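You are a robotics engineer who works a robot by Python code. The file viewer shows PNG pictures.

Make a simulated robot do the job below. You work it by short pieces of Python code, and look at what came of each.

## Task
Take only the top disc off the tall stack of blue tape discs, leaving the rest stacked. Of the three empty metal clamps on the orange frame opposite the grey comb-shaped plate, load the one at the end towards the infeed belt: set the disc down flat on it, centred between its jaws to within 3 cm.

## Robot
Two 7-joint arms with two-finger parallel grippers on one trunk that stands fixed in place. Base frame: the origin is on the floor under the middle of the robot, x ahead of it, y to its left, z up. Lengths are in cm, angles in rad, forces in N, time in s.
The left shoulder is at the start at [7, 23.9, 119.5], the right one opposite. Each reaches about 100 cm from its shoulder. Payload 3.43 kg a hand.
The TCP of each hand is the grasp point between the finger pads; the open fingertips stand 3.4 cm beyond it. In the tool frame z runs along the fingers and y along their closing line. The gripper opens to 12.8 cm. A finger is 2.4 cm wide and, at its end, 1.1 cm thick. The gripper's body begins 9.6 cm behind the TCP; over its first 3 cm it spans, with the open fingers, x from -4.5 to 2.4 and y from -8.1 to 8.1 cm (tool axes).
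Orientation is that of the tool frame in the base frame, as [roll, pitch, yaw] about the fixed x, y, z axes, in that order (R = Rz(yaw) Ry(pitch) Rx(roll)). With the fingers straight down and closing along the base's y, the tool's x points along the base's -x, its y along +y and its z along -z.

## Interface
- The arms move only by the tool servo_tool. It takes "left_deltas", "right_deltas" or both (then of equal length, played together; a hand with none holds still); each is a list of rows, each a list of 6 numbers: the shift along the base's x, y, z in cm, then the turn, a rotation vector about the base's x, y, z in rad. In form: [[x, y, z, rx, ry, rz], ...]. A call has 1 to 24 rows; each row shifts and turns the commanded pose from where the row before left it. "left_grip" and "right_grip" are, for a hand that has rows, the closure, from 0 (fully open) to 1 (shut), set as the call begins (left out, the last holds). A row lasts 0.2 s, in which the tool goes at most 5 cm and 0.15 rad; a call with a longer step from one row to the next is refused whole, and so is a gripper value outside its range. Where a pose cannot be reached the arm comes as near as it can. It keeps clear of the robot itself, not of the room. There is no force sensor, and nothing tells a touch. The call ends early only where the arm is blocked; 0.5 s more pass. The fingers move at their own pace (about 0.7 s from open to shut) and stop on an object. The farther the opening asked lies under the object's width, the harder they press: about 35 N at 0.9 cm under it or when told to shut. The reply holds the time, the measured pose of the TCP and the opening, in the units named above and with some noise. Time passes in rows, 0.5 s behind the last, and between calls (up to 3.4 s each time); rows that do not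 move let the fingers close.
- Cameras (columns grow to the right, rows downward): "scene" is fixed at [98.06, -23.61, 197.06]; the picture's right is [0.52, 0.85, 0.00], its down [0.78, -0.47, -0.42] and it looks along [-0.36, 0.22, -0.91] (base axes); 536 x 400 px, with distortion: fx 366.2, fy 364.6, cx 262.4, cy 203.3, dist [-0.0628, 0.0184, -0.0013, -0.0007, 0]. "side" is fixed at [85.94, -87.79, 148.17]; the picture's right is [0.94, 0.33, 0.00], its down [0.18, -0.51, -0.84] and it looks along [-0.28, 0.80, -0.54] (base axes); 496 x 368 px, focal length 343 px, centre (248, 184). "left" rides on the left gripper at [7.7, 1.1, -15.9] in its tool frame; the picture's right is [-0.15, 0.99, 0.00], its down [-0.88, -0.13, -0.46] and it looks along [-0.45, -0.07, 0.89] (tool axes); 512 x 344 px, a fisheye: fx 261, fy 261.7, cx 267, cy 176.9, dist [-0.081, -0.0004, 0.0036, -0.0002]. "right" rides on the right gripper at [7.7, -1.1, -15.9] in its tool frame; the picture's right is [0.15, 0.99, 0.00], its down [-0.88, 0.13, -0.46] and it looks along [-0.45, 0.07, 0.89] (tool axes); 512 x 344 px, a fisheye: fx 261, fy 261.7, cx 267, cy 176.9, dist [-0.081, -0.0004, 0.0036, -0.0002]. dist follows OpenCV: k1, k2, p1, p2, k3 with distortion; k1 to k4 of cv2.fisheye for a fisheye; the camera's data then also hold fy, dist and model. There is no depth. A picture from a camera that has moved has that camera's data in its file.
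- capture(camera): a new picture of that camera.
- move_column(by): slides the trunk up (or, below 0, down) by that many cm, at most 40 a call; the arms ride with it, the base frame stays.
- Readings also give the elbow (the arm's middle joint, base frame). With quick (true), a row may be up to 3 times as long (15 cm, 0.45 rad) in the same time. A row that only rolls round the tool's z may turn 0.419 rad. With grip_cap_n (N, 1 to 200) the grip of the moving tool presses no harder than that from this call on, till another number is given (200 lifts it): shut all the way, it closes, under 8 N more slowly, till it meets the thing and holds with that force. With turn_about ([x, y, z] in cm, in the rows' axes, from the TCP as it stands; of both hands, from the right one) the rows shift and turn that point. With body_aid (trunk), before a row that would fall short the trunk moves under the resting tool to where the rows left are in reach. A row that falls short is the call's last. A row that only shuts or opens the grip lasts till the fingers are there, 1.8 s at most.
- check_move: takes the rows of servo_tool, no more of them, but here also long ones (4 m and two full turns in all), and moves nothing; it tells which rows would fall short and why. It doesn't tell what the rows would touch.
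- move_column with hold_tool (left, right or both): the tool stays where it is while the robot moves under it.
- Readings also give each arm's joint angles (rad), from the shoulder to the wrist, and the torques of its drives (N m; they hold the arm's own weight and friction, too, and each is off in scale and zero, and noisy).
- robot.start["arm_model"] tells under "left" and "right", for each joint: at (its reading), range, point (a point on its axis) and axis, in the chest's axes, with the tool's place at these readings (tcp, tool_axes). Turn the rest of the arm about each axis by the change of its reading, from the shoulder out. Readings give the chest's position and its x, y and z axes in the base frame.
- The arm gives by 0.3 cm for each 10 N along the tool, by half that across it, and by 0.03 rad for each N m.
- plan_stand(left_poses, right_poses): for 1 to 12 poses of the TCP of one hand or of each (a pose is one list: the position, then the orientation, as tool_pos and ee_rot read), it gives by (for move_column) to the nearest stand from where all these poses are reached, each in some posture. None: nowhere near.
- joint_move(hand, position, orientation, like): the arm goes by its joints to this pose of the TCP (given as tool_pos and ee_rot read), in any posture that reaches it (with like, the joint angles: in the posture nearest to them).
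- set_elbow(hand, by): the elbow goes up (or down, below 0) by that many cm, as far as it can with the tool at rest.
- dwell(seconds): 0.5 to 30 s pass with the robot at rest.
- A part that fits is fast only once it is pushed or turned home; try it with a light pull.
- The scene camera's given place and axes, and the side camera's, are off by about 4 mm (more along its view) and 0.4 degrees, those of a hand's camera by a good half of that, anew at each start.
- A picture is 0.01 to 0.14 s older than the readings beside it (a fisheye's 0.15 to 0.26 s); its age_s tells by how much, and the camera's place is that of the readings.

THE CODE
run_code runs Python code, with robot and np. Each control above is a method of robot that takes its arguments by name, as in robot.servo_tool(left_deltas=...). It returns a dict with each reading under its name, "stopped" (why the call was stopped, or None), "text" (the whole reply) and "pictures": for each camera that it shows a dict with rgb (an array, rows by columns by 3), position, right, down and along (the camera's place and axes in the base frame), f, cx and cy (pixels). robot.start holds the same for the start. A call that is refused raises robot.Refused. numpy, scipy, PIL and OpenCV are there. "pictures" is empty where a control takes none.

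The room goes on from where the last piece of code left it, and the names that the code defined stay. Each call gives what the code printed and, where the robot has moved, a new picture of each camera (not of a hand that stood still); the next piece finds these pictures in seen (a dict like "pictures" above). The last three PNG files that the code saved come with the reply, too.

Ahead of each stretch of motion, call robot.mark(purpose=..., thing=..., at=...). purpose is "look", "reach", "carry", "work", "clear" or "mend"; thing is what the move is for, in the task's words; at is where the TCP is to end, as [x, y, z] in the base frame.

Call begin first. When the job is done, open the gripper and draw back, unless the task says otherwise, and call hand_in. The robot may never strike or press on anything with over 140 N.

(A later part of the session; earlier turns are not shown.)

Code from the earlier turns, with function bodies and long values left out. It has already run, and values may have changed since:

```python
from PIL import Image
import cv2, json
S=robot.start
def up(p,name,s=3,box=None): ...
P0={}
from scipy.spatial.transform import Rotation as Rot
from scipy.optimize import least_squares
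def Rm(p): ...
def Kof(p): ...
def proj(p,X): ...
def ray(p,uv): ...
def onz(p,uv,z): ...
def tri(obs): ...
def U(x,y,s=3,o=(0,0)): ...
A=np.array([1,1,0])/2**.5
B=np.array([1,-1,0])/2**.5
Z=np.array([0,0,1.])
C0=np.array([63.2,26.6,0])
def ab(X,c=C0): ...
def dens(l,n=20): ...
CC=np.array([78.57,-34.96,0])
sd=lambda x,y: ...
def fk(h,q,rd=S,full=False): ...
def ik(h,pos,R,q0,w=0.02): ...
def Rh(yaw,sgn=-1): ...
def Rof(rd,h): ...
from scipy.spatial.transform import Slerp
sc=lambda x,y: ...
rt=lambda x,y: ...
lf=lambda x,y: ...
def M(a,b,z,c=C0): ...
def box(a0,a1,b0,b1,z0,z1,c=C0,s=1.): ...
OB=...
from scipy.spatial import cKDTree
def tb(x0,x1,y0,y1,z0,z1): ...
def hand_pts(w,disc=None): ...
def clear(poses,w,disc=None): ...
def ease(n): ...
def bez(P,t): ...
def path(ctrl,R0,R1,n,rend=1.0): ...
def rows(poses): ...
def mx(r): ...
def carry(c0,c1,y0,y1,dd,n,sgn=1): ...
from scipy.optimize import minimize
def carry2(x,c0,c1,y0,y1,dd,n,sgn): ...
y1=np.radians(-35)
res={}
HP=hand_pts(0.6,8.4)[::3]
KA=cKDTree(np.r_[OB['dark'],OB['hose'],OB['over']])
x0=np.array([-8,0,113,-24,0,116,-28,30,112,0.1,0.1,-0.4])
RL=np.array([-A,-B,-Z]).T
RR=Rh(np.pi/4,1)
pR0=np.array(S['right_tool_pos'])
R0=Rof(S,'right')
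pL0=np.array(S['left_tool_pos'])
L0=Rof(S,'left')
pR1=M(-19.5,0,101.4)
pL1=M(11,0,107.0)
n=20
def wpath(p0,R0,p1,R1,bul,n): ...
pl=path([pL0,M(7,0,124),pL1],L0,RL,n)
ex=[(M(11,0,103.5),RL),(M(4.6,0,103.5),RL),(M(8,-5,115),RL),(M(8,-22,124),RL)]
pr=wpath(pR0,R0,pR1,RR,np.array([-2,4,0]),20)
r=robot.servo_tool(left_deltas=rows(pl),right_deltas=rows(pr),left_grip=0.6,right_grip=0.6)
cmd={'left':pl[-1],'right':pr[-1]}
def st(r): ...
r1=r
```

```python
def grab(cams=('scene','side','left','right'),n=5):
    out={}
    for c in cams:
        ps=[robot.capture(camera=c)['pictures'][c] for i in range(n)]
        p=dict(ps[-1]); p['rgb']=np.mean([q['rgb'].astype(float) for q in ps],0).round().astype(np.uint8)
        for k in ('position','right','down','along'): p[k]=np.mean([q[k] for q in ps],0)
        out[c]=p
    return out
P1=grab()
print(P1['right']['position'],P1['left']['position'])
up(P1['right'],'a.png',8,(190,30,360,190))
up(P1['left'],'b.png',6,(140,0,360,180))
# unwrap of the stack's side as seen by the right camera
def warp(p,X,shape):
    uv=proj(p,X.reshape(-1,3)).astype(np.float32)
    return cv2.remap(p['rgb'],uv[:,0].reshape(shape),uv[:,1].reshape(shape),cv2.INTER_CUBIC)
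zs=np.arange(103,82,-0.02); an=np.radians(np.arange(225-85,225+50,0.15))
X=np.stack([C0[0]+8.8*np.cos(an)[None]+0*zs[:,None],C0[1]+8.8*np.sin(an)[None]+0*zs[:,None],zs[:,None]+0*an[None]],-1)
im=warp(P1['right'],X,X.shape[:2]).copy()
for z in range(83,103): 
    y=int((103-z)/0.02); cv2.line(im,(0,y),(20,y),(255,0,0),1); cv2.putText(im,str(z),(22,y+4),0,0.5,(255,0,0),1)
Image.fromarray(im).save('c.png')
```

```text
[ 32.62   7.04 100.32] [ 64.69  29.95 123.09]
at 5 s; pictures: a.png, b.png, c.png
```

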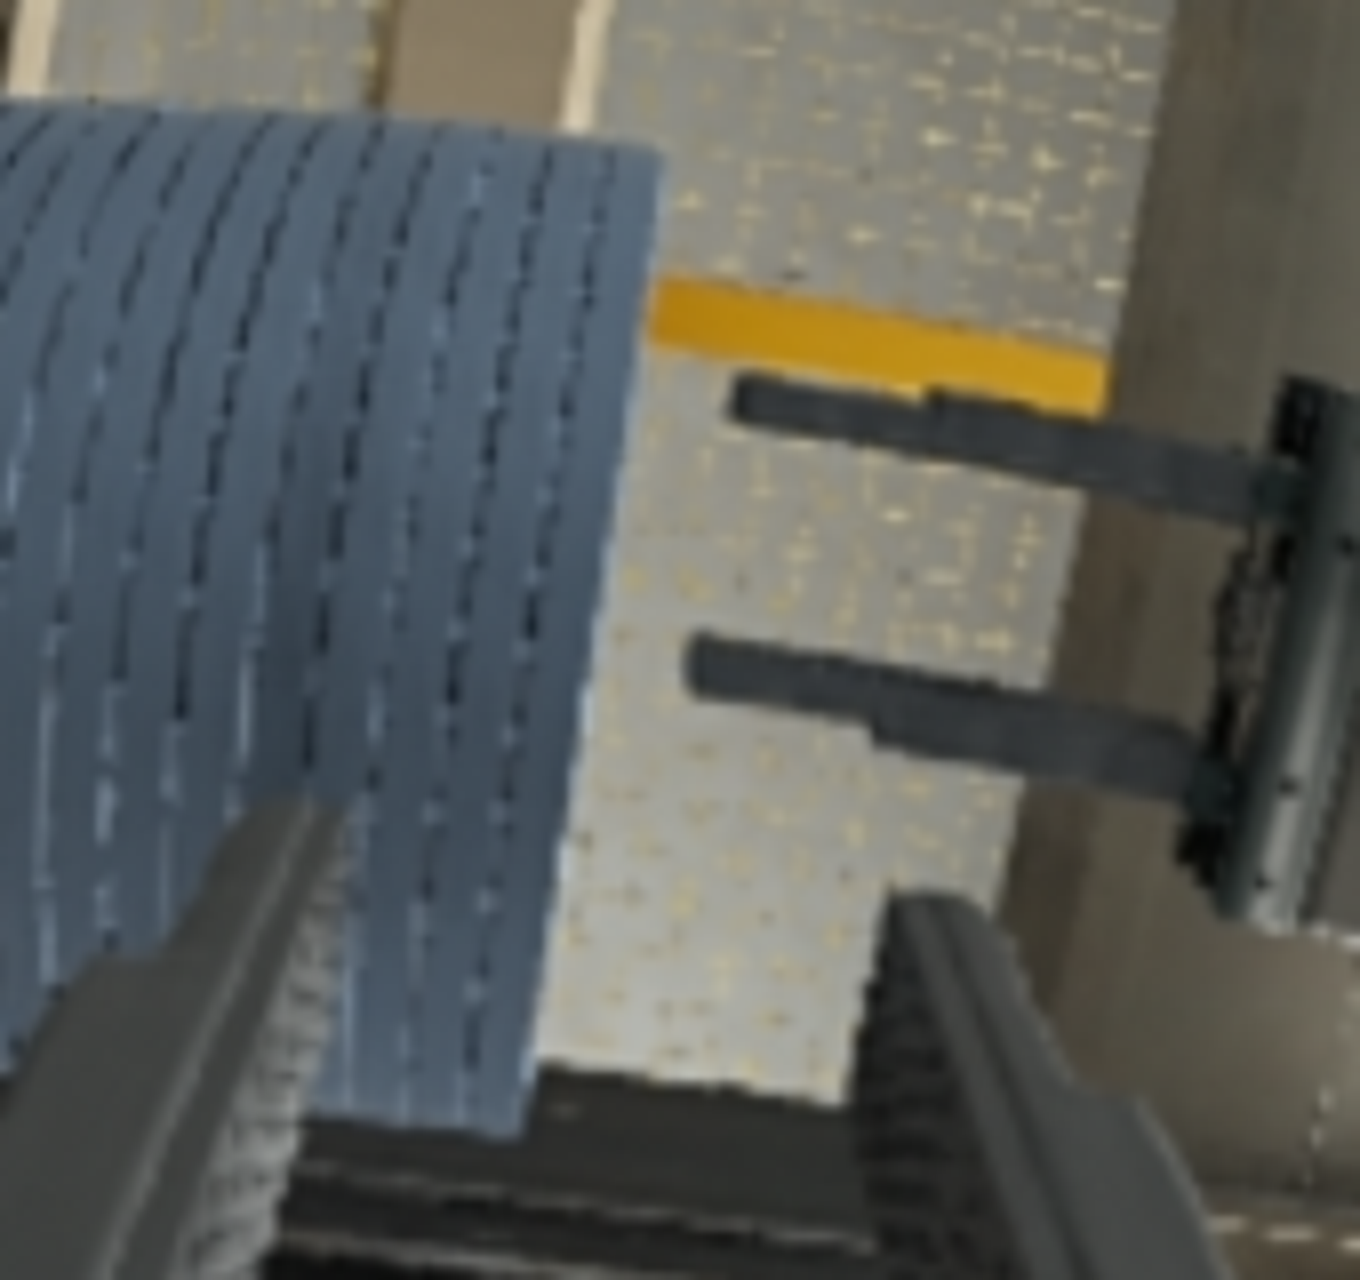

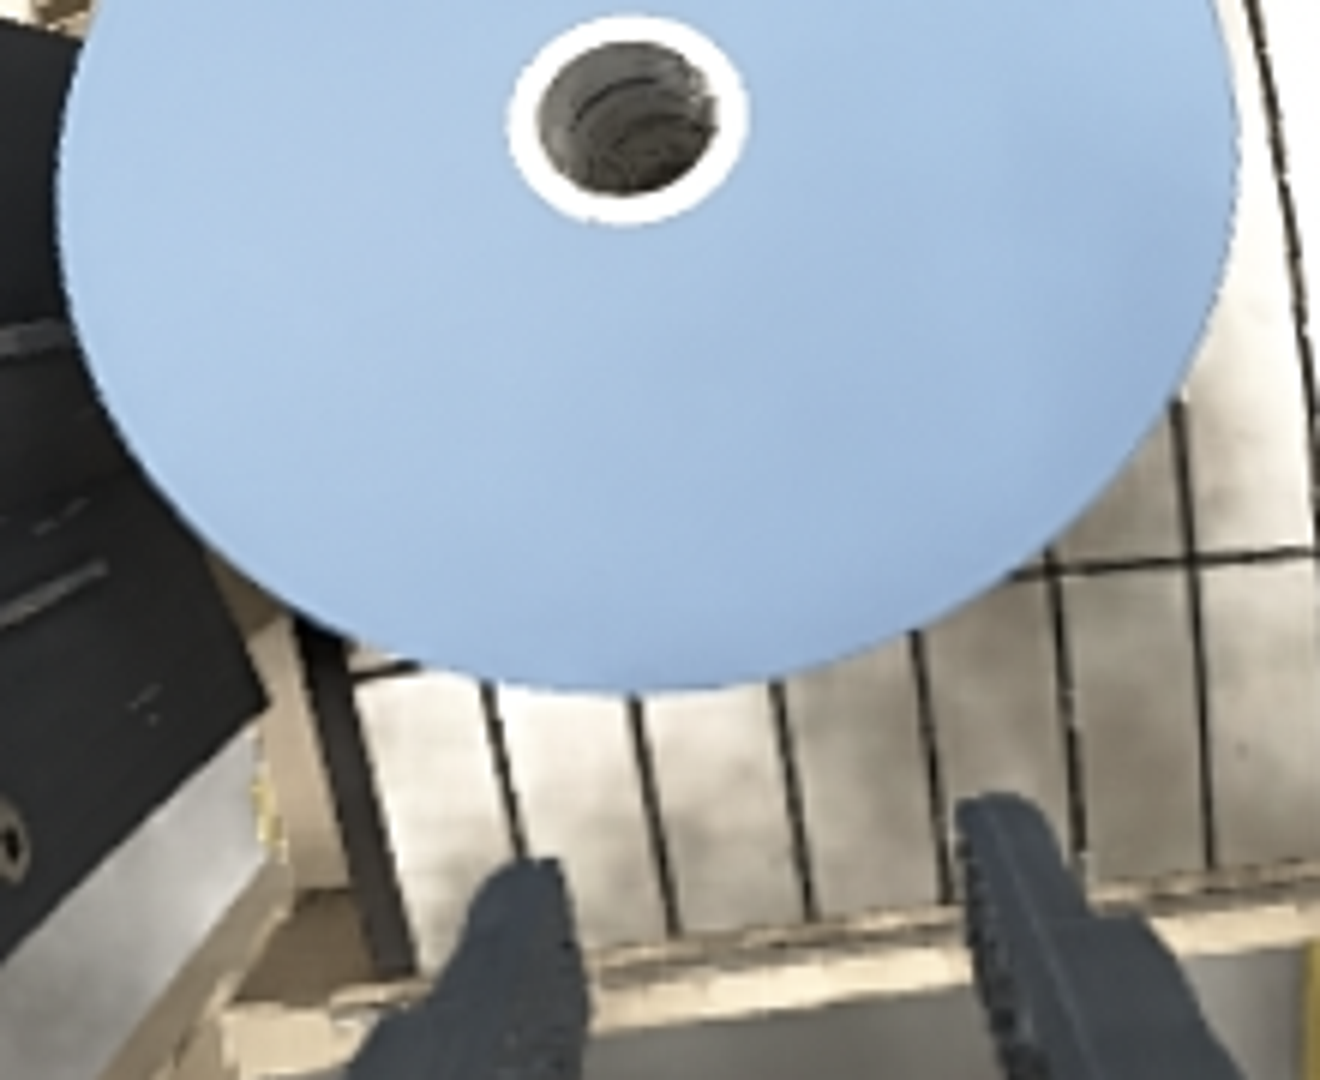

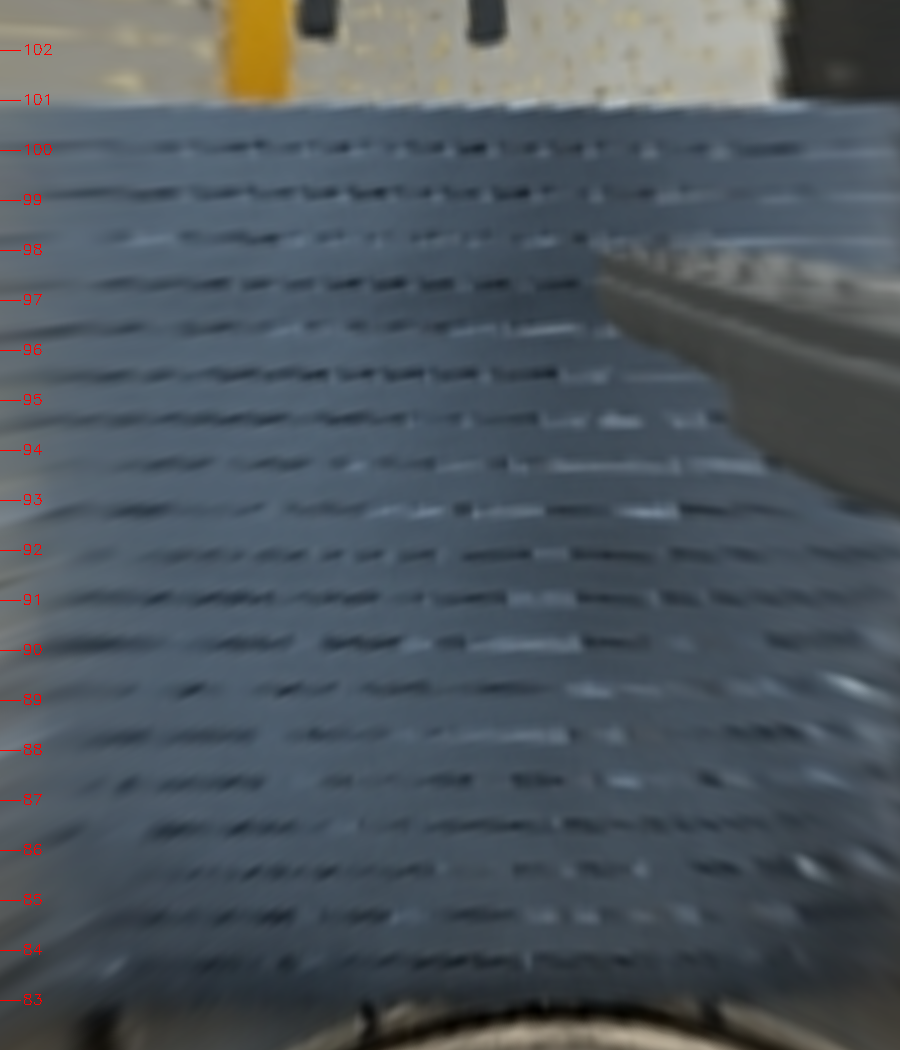

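```python
p=P1['right']
def ona(p,uv,a,c=C0):
    d=ray(p,uv)[0]; t=(a-(p['position']-c)@A)/(d@A); return p['position']+d*t
def ab2(X,c=C0): d=np.array(X)-c; return np.array([d@A,d@B,X[2]]).round(2)
for uv in [(731,396),(686,662)]: print('left tip',ab2(ona(p,U(*uv,8,(190,30)),9.8)))
for uv in [(357,812),(890,896)]: print('right tip inner',ab2(ona(p,U(*uv,8,(190,30)),-16.2)))
def overlay(p,Xs,name,s,bx,cols=None):
    im=Image.fromarray(p['rgb']).crop(bx); im=np.array(im.resize((im.width*s,im.height*s),Image.BICUBIC))
    for i,X in enumerate(Xs):
        uv=(proj(p,X)+0.5-bx[:2])*s
        cv2.polylines(im,[(uv*16).astype(np.int32)],False,(cols[i] if cols else (255,0,0)),1,cv2.LINE_AA,4)
    Image.fromarray(im).save(name)
def fingers(rd,h):
    w=rd[h+'_opening']; R=Rof(rd,h); t=np.array(rd[h+'_tool_pos']); o=[]
    for s in (1,-1):
        o.append(np.array([[1.2,s*w/2,0],[1.2,s*w/2,3.4],[1.2,s*(w/2+1.1),3.4],[-1.2,s*(w/2+1.1),3.4],[-1.2,s*w/2,3.4],[1.2,s*w/2,3.4]])@R.T+t)
    return o
def circ(c,r,z): th=np.linspace(0,2*np.pi,120); return np.c_[c[0]+r*np.cos(th),c[1]+r*np.sin(th),z+0*th]
overlay(P1['right'],fingers(r1,'left')+fingers(r1,'right')+[circ(C0,8.8,100.95)],'a.png',8,(190,30,360,190))
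overlay(P1['left'],fingers(r1,'left')+[circ(C0,8.8,100.95),circ(C0,1.75,100.95)],'b.png',6,(140,0,360,180))
def blue_edge(p,c,z,r0=8.8):
    th=np.linspace(0,2*np.pi,180,endpoint=False); rs=np.arange(r0-1.5,r0+1.5,0.02)
    X=np.stack([c[0]+rs[None]*np.cos(th)[:,None],c[1]+rs[None]*np.sin(th)[:,None],z+0*rs[None]*th[:,None]],-1)
    im=warp(p,X,X.shape[:2]).astype(float); f=im[...,2]-im[...,0]
    out=[]
    for i in range(len(th)):
        hi=f[i,:20].mean(); lo=f[i,-20:].mean()
        uv=proj(p,X[i,-1])[0]
        if hi-lo>25 and 2<uv[1]<p['rgb'].shape[0]-2:
            j=np.argmax(f[i]<(hi+lo)/2); out.append(X[i,j])
    return np.array(out)
def fitc(E):
    s=least_squares(lambda x:np.hypot(E[:,0]-x[0],E[:,1]-x[1])-x[2],[*E[:,:2].mean(0),8.8],loss='soft_l1',f_scale=0.05); return s.x,np.median(np.abs(s.fun)),len(E)
for nm,pp in (('l0',P0['left']),('l1',P1['left']),('scene',P1['scene'])):
    x,e,n_=fitc(blue_edge(pp,C0,100.95)); print(nm,x,ab2([x[0],x[1],0]),e,n_)
```

```text
left tip [  9.8   -3.92 103.36]
left tip [  9.8    2.23 103.35]
right tip inner [-16.2  -1.6  98.7]
right tip inner [-16.2   -1.52 103.97]
l0 [63.061 26.461  8.711] [-0.2 -0.   0. ] 0.019521370423325024 167
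l1 [63.17  26.419  8.755] [-0.15  0.11  0.  ] 0.012642681729381877 107
scene [63.572 26.309  8.626] [0.06 0.47 0.  ] 0.1160373767410583 165
at 5 s; pictures: a.png, b.png
```

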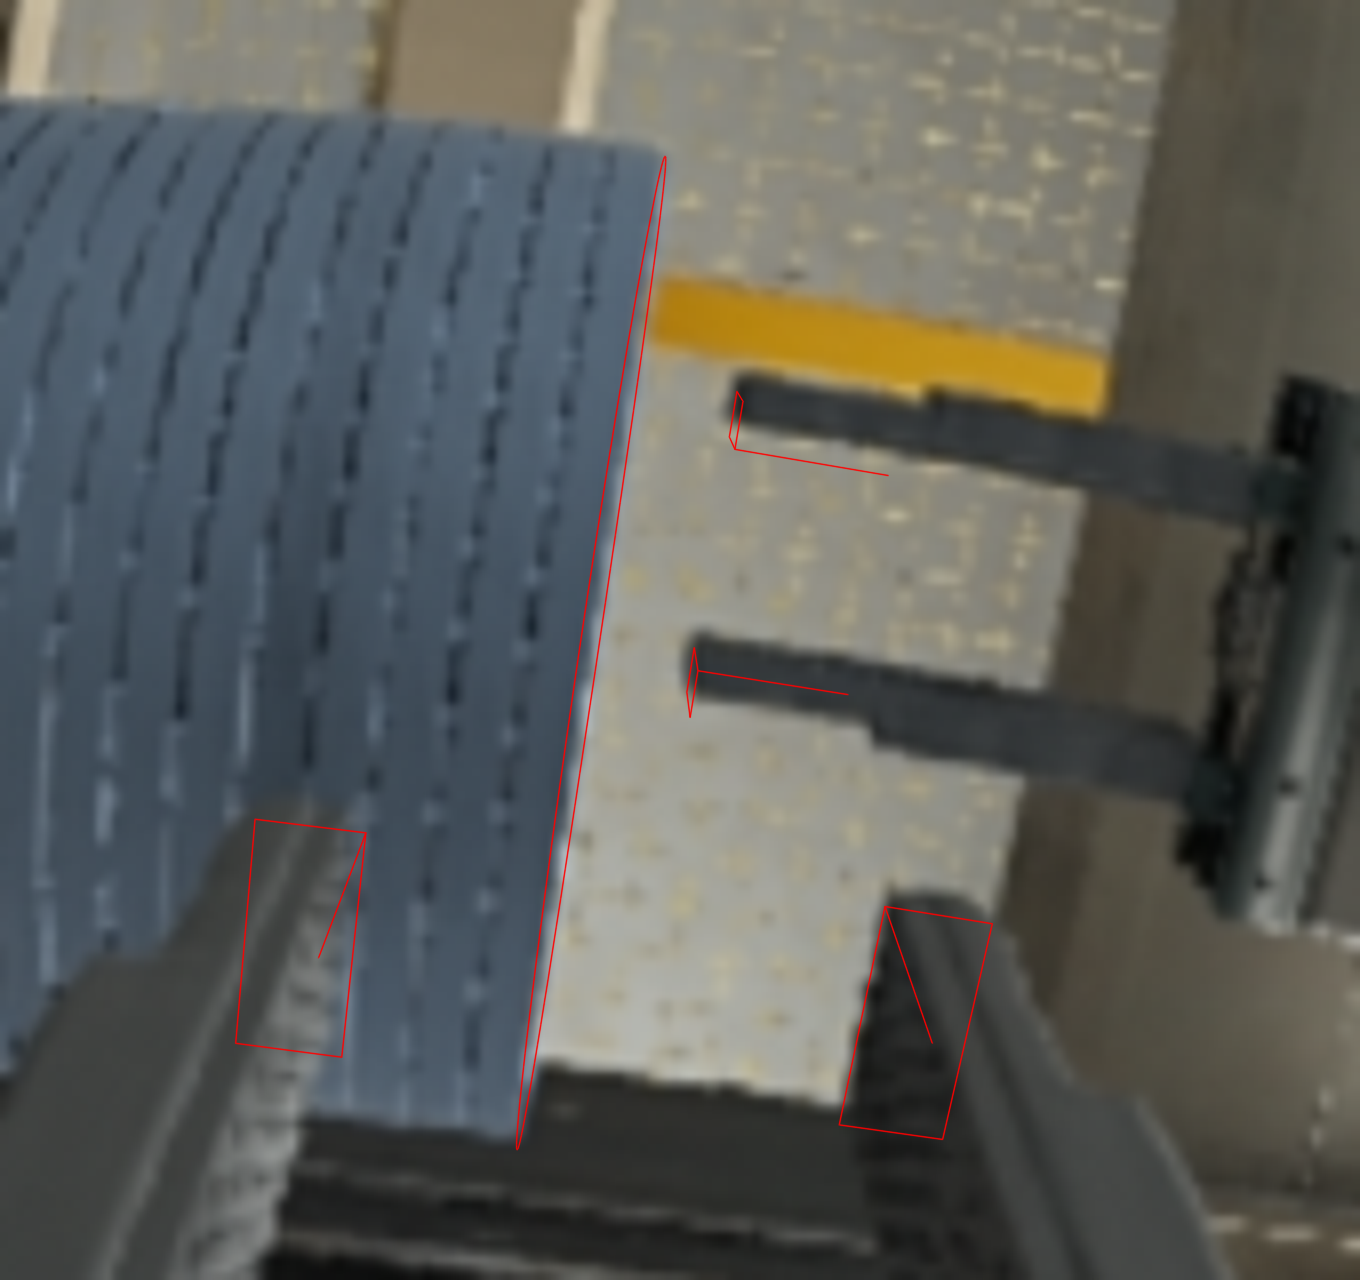

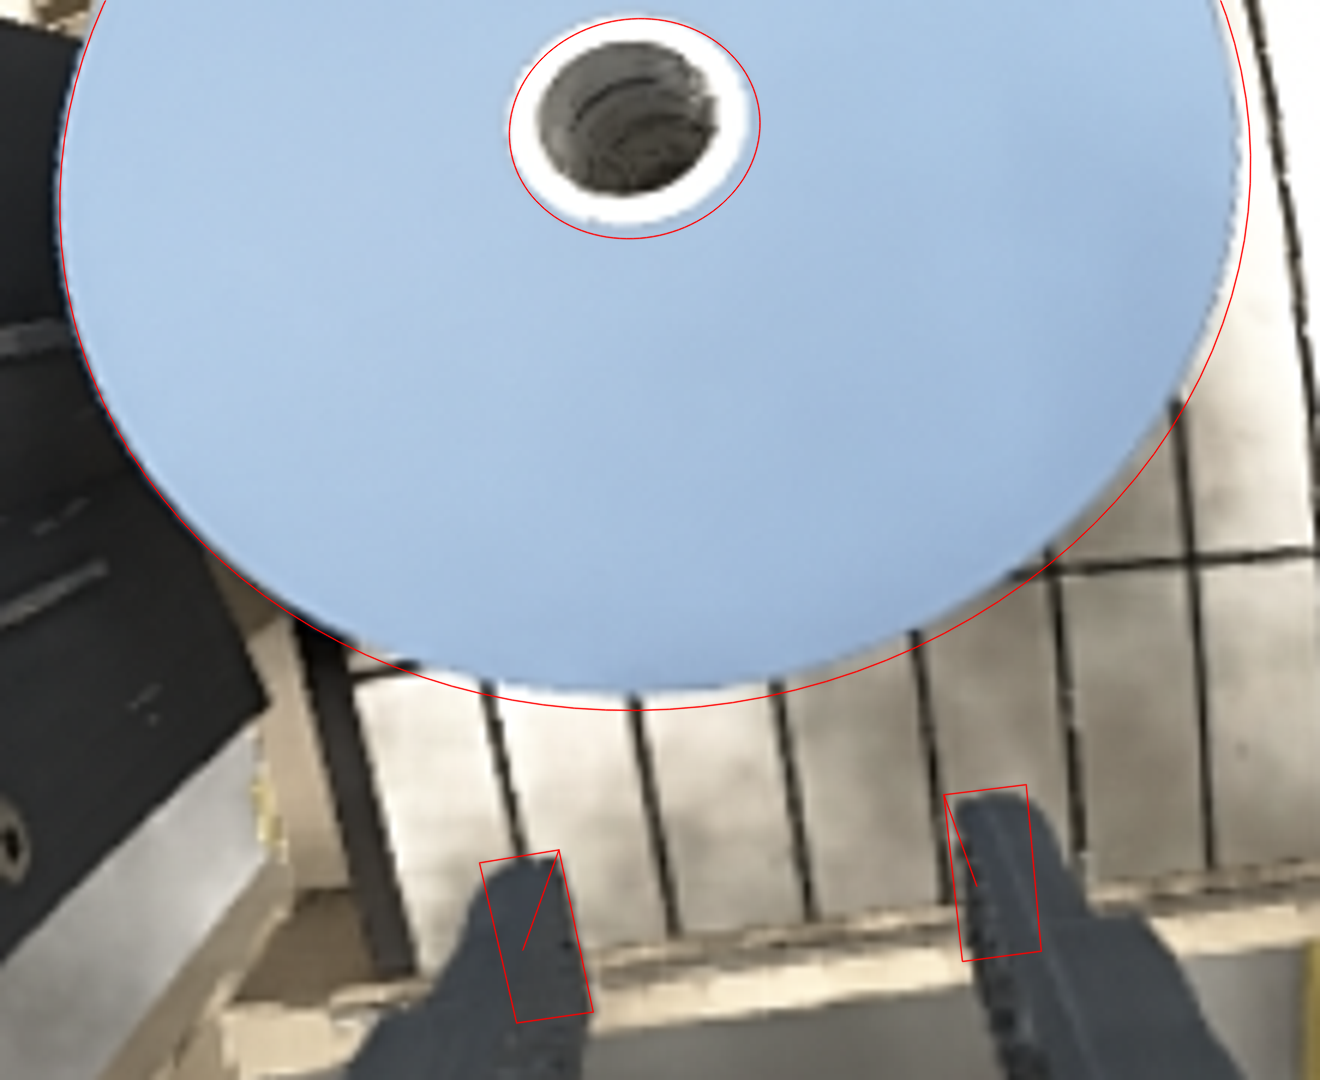

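```python
def go(L=None,R=None,**kw):
    global r
    a={}
    if L is not None: a['left_deltas']=rows(L)
    if R is not None: a['right_deltas']=rows(R)
    r=robot.servo_tool(**a,**kw)
    if L is not None: cmd['left']=L[-1]
    if R is not None: cmd['right']=R[-1]
    print(r['text']); st(r); return r
Lp=path([cmd['left'][0],M(10.7,0.3,103.85)],RL,RL,6)+path([M(10.7,0.3,103.85),M(8.2,0.3,103.85)],RL,RL,7)[1:]
Rp=path([cmd['right'][0],M(-16,0.2,100.65),M(-13.3,0.2,100.65)],RR,RR,13)
robot.mark(purpose='work',thing='top blue tape disc',at=M(4.4,0.3,103.85).round(1).tolist())
r2=go(Lp,Rp)
P2=grab()
up(P2['right'],'a.png',6,(170,0,390,220)); up(P2['left'],'b.png',5,(120,0,380,200))
```

```text
time: 8.5
left_tool_pos: [68.96, 32.28, 103.76]
left_ee_rot: [-3.141, 0.003, -2.355]
left_opening: 5.12
left_joint angles: [1.883, 0.724, -1.88, 1.417, -1.332, 1.51, -1.705]
left_joint torques: [27.38, -5.12, 9.52, -1.63, 0.18, -0.13, 0.13]
left_elbow: [39.88, 49.89, 128.8]
right_tool_pos: [53.73, 17.23, 100.67]
right_ee_rot: [1.571, 0.001, 2.354]
right_opening: 5.12
right_joint angles: [0.709, 0.234, -1.251, 2.159, -0.34, -0.913, 2.55]
right_joint torques: [17.62, -3.58, 6.92, 4.35, -0.88, 0.64, 0.09]
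right_elbow: [35.36, -30.73, 87.93]
left joints allow a turn about the tool's z of: [1.222, -4.887]
right joints allow a turn about the tool's z of: [1.396, -6.283]
trunk travel left (down, up): [-67.5, 26.5]
chest position: [0.51, 0.17, 119.43]
chest axes: [[1.0, 0.0, -0.0041], [0.0, 1.0, -0.0013], [0.0041, 0.0013, 1.0]]
left [  8.1   0.1 103.8] err [-0.25  0.09 -0.09] [ 0.002 -0.003  0.001]
right [-13.3  -0.1 100.7] err [-0.21  0.18  0.02] [-0.001 -0.001 -0.002]
at 9 s; pictures: scene, right, left, side, a.png, b.png
```

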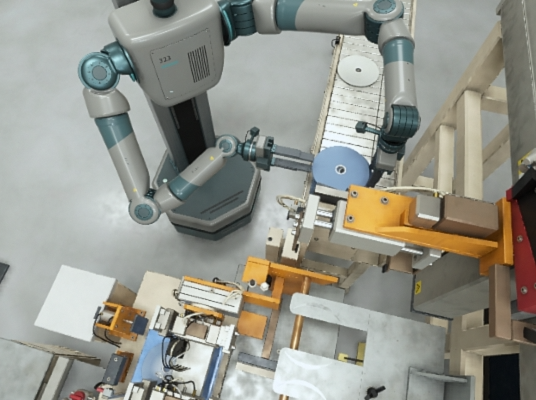

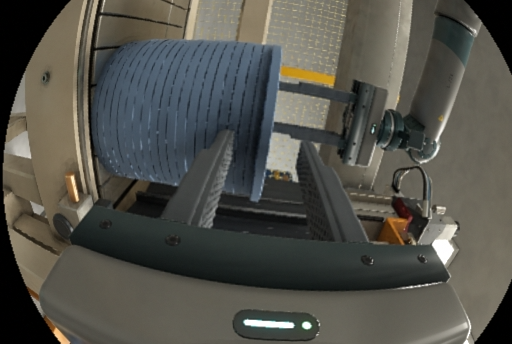

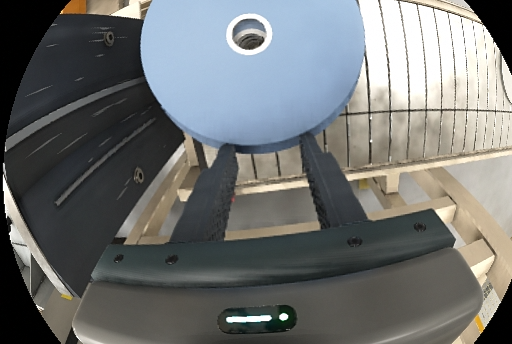

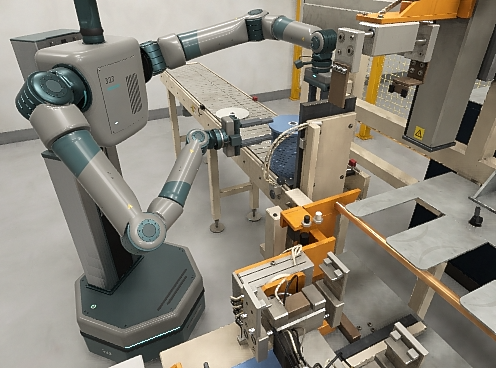

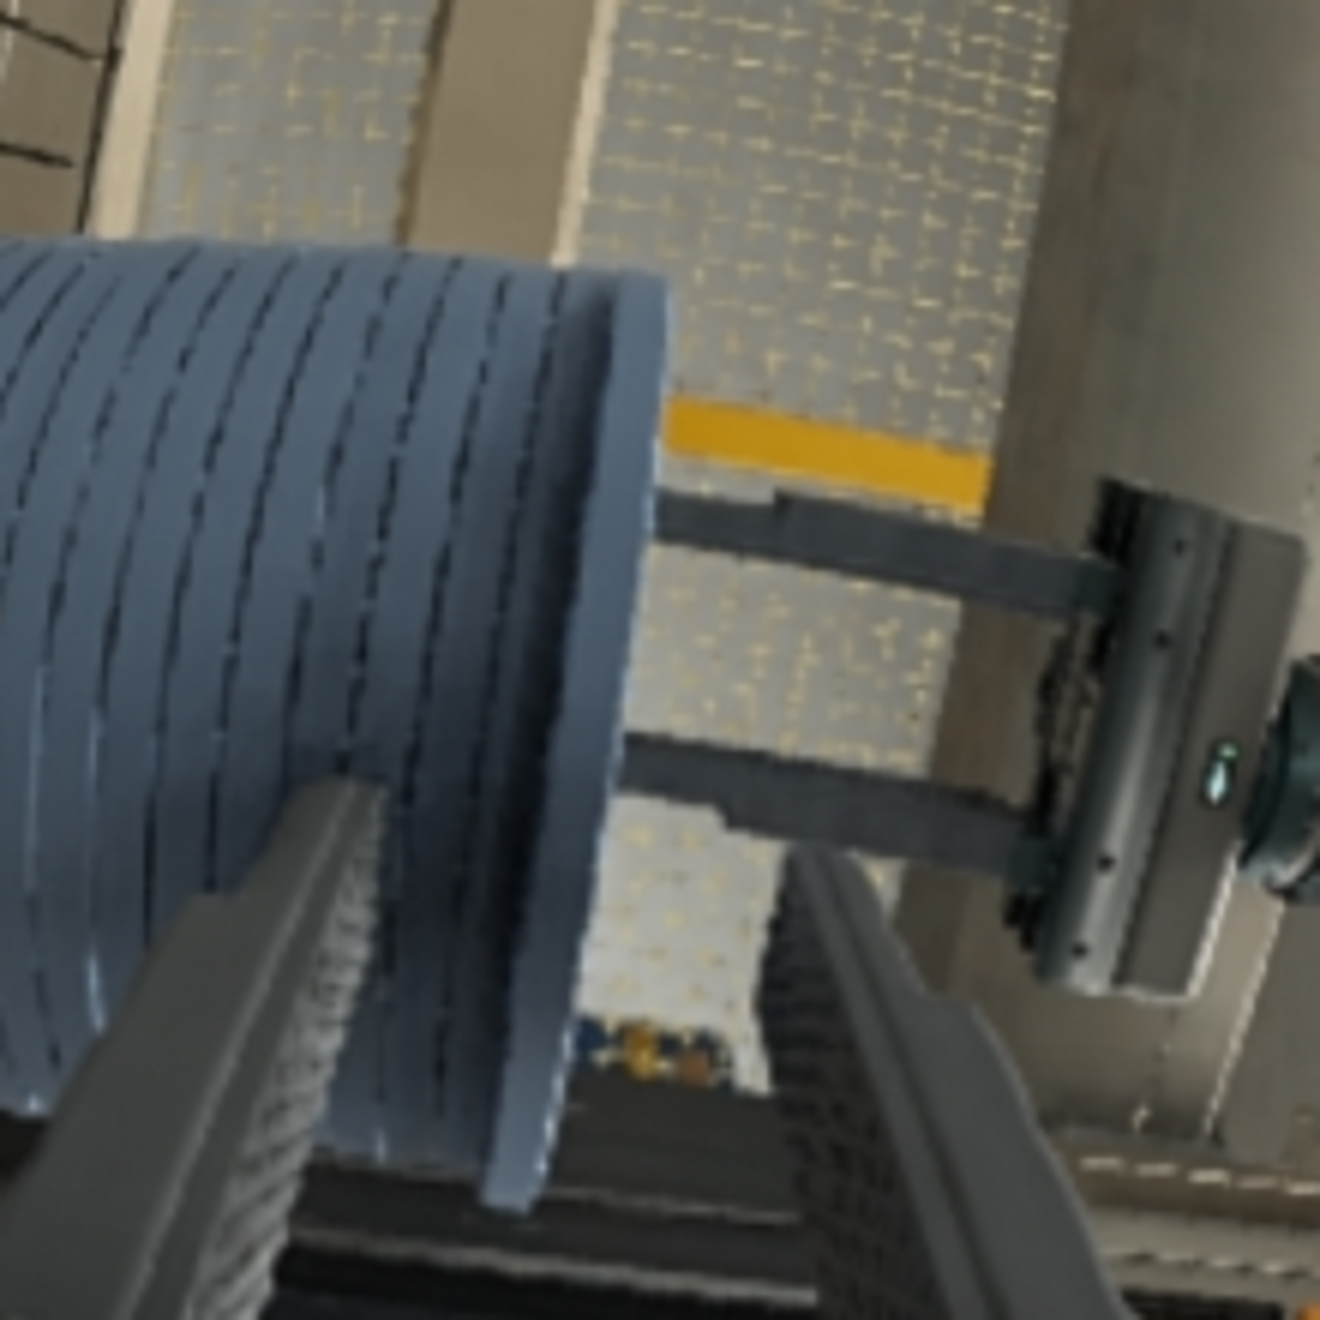

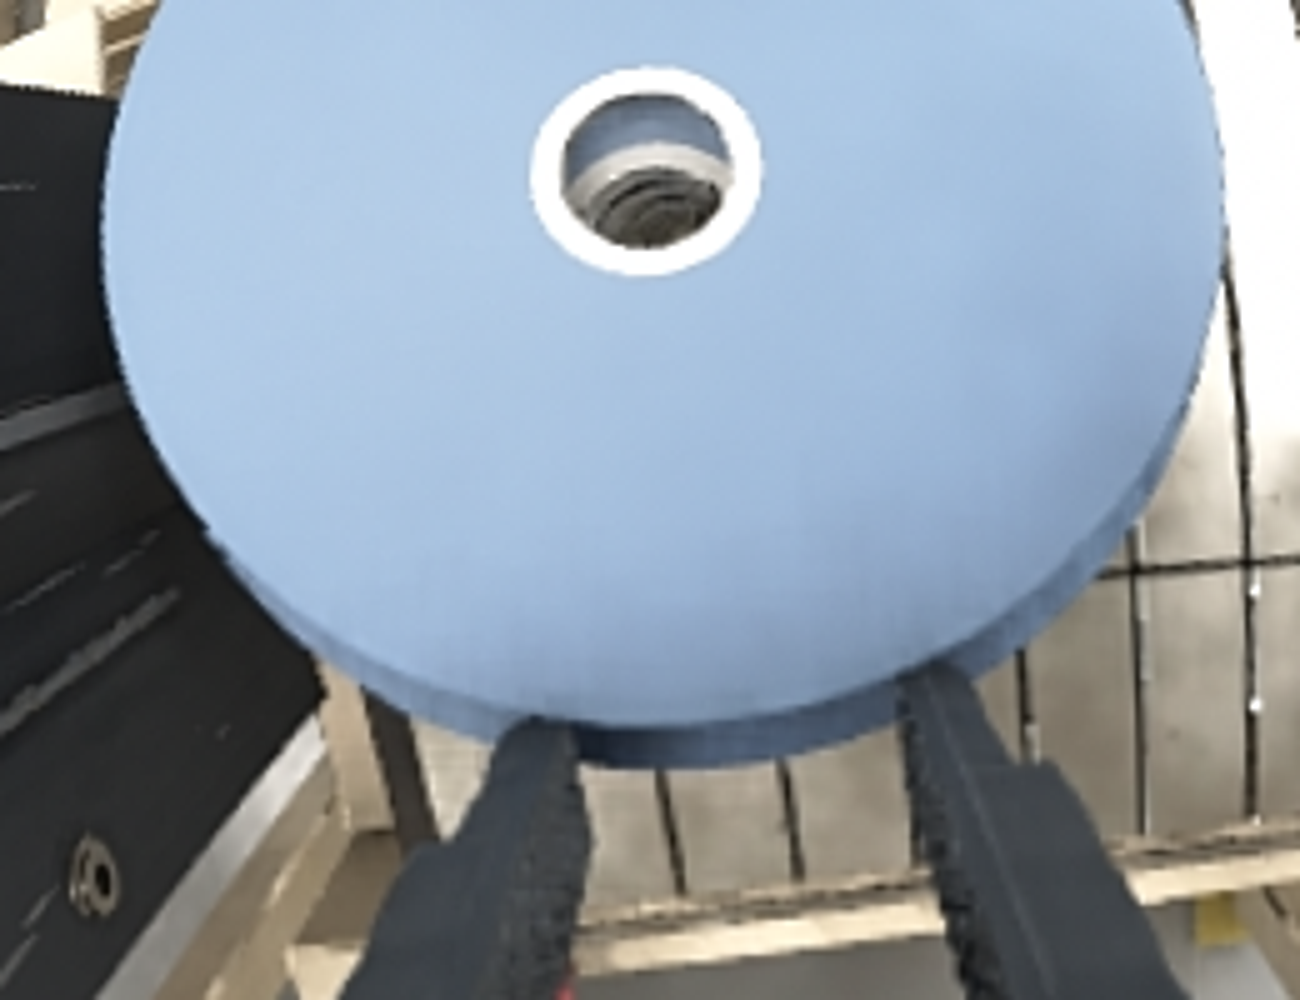

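```python
r3=go(path([cmd['left'][0],M(4.5,0.3,103.88)],RL,RL,8))
P3=grab()
def ring(p,c,z,rr=1.72):
    # outer edge of the white core
    th=np.linspace(0,2*np.pi,60,endpoint=False); rs=np.arange(1.45,2.6,0.01)
    for it in range(4):
        X=np.stack([c[0]+rs[None]*np.cos(th)[:,None],c[1]+rs[None]*np.sin(th)[:,None],z+0*rs[None]*th[:,None]],-1)
        im=warp(p,X,X.shape[:2]).astype(float); f=im[...,2]-im[...,0]
        E=np.array([X[i,np.argmax(f[i]>(f[i].min()+f[i,-10:].mean())/2)] for i in range(len(th))])
        s=least_squares(lambda x:np.hypot(E[:,0]-x[0],E[:,1]-x[1])-x[2],[c[0],c[1],rr],loss='soft_l1',f_scale=0.05); c=s.x
    return c
x=ring(P3['left'],M(-5,0.1,0),101.0); print(x,ab2([x[0],x[1],0])); Dc=x
up(P3['right'],'a.png',5,(170,0,410,260))
overlay(P3['left'],[circ(x,8.75,101),circ(x,x[2],101),circ([63.15,26.43],8.75,100.1)],'b.png',4,(120,0,400,230))
```

```text
time: 10.5
left_tool_pos: [66.52, 29.66, 103.89]
left_ee_rot: [-3.141, 0.003, -2.355]
left_opening: 5.12
left_joint angles: [1.895, 0.737, -1.871, 1.541, -1.335, 1.501, -1.595]
left_joint torques: [26.01, -4.9, 9.84, -1.61, 0.09, -0.23, 0.1]
left_elbow: [39.73, 50.56, 129.11]
right_tool_pos: [53.74, 17.22, 100.67]
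right_ee_rot: [1.571, 0.003, 2.354]
right_opening: 5.12
right_joint angles: [0.709, 0.234, -1.251, 2.157, -0.34, -0.913, 2.552]
right_joint torques: [17.09, -3.97, 7.08, 4.65, -0.71, 0.63, 0.09]
right_elbow: [35.65, -31.06, 87.77]
left joints allow a turn about the tool's z of: [1.396, -4.712]
trunk travel left (down, up): [-67.5, 26.5]
chest position: [0.5, 0.16, 119.43]
chest axes: [[1.0, 0.0, -0.004], [0.0, 1.0, -0.0012], [0.004, 0.0012, 1.0]]
left [  4.5   0.2 103.9] err [-0.07  0.09  0.01] [ 0.002 -0.003  0.001]
right [-13.3  -0.1 100.7] err [-0.2   0.17  0.02] [-0.002 -0.002 -0.002]
[59.776 23.059  1.667] [-4.92  0.08  0.  ]
at 11 s; pictures: scene, left, side, a.png, b.png
```

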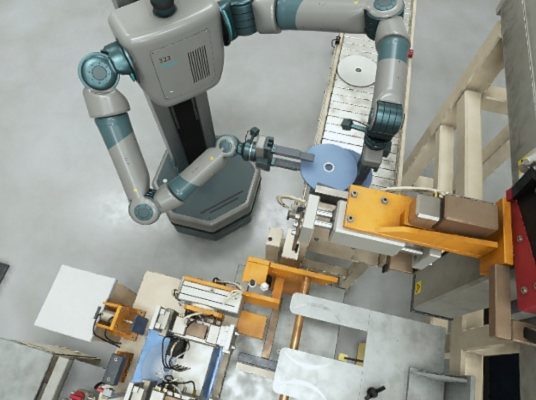

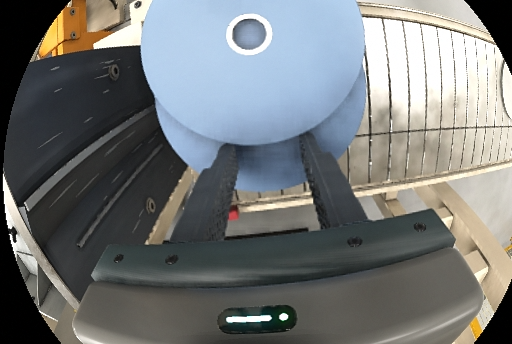

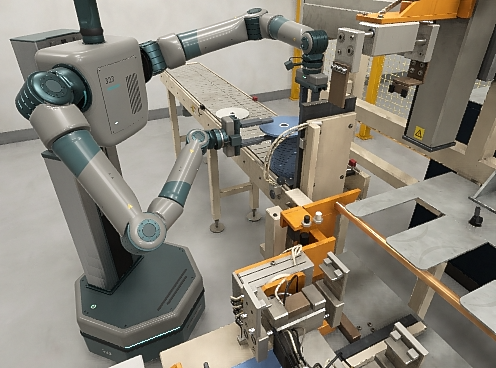

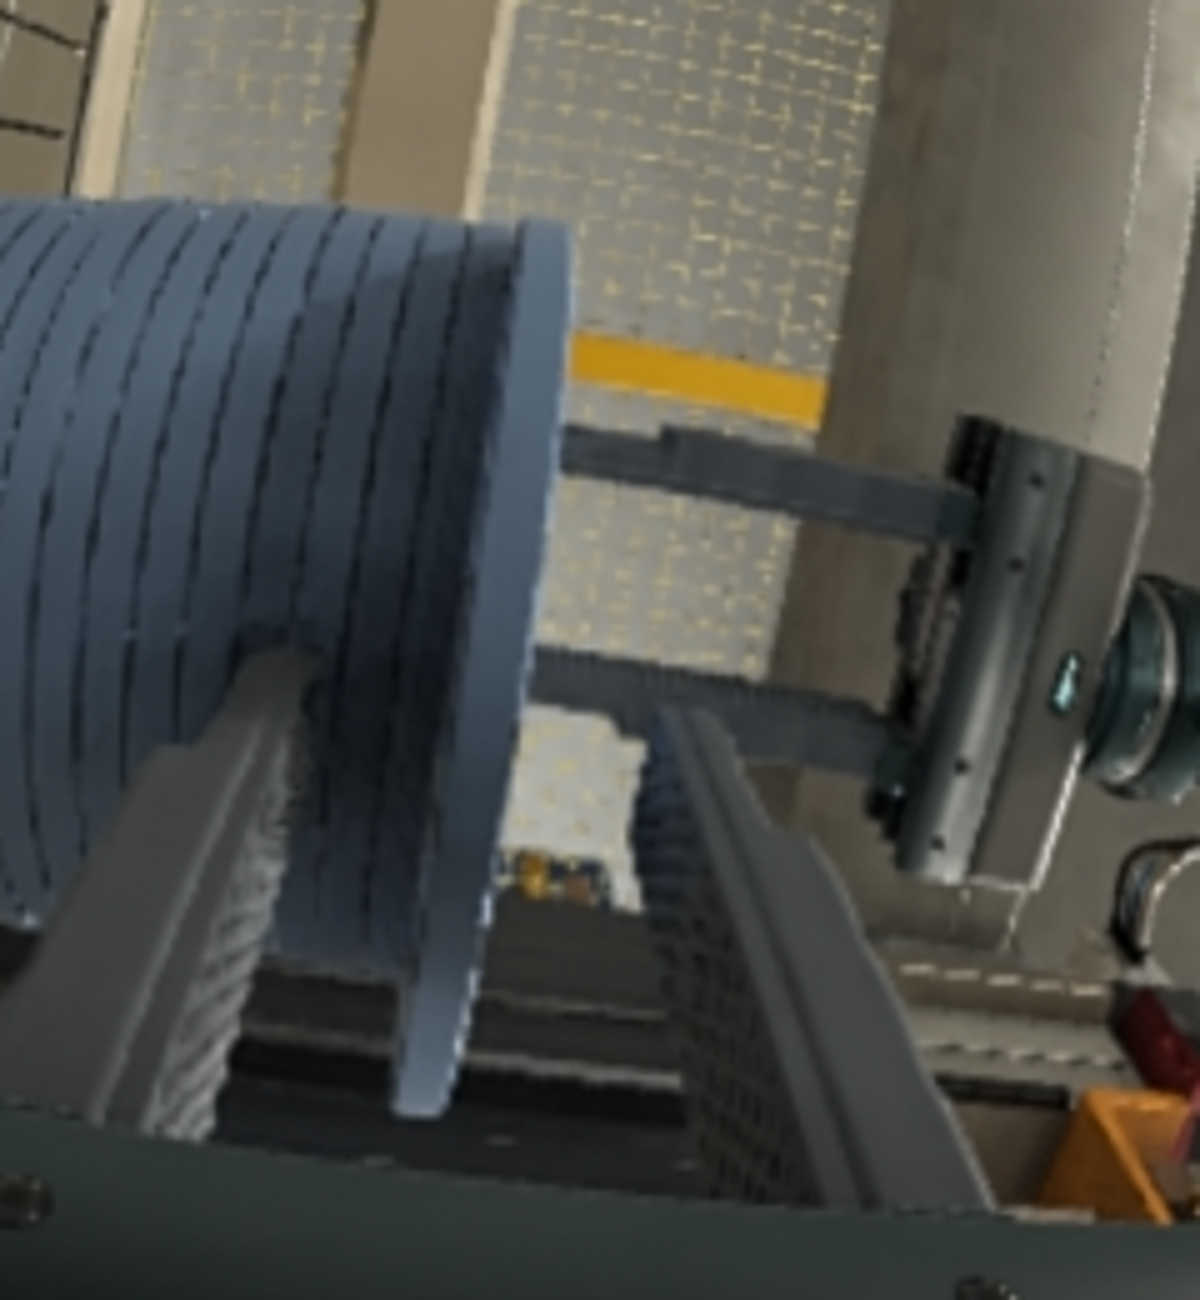

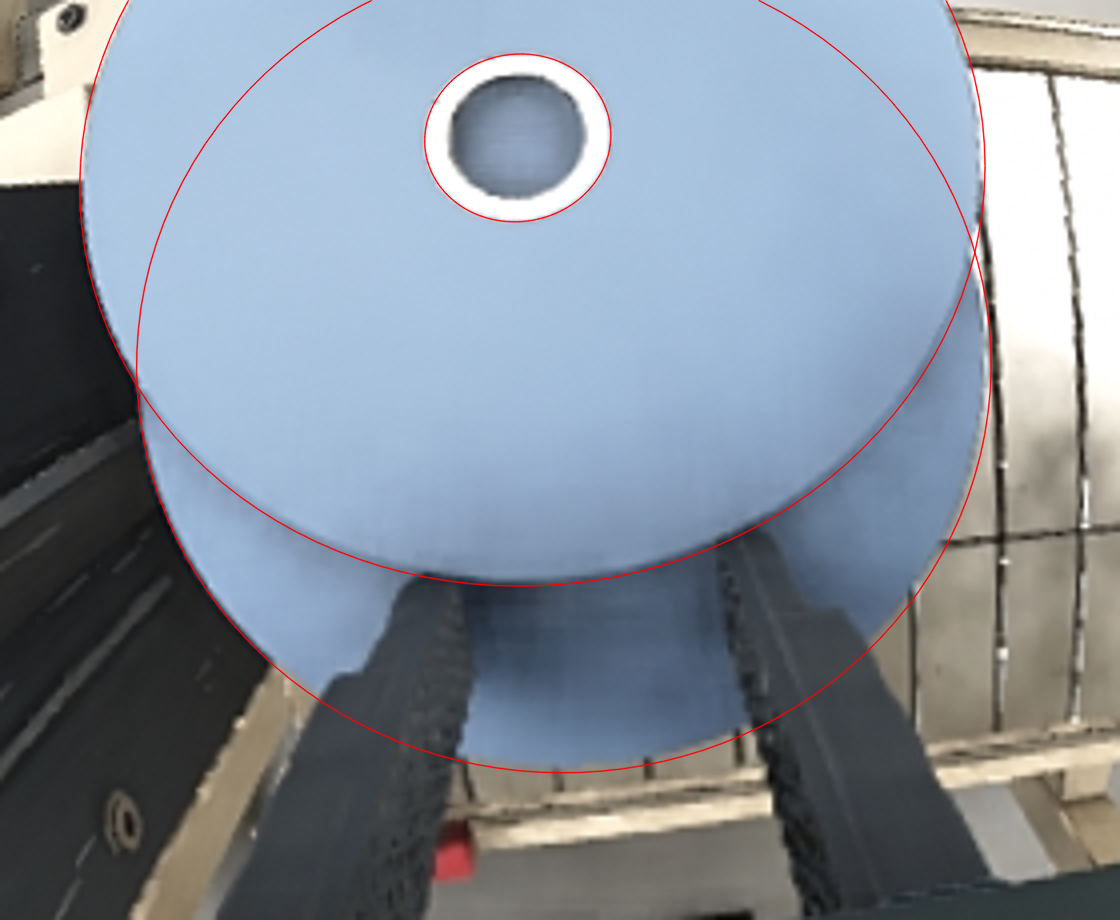

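```python
Lp=path([cmd['left'][0],M(6.5,0.3,111),M(7,-8,117),M(6,-22,117)],RL,RL,12)
Rp=[cmd['right']]*13
print(mx(rows(Lp)),robot.check_move(left_deltas=rows(Lp))['text'])
robot.mark(purpose='reach',thing='top blue tape disc',at=cmd['right'][0].round(1).tolist())
r4=go(Lp,Rp,right_grip=1.0)
P4=grab()
up(P4['right'],'a.png',5,(170,0,410,260)); up(P4['scene'],'b.png',8,(270,120,400,220))
```

```text
(np.float64(3.8), np.float64(0.0)) every row is in reach
time: 13.5
left_tool_pos: [51.75, 46.52, 117.18]
left_ee_rot: [-3.139, 0.001, -2.355]
left_opening: 5.12
left_joint angles: [2.203, 1.171, -1.808, 1.768, -1.267, 1.857, -1.744]
left_joint torques: [17.04, -11.37, 9.39, -2.3, -0.08, -0.12, 0.03]
left_elbow: [23.21, 62.07, 130.33]
right_tool_pos: [53.71, 17.24, 100.68]
right_ee_rot: [1.574, 0.002, 2.356]
right_opening: 0.84
right_joint angles: [0.71, 0.236, -1.251, 2.159, -0.333, -0.913, 2.55]
right_joint torques: [18.36, -3.52, 7.94, 5.13, -1.05, 0.95, 0.14]
right_elbow: [35.56, -30.85, 88.15]
left joints allow a turn about the tool's z of: [1.222, -4.887]
right joints allow a turn about the tool's z of: [1.396, -6.283]
trunk travel left (down, up): [-67.5, 26.5]
chest position: [0.46, 0.15, 119.41]
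chest axes: [[1.0, 0.0, -0.0033], [0.0, 1.0, -0.0019], [0.0033, 0.0019, 1.0]]
left [  6.  -22.2 117.2] err [-0.14  0.12  0.18] [-0.001 -0.003  0.001]
right [-13.3  -0.1 100.7] err [-0.23  0.19  0.03] [-0.004  0.001 -0.   ]
at 13 s; pictures: scene, right, left, side, a.png, b.png
```

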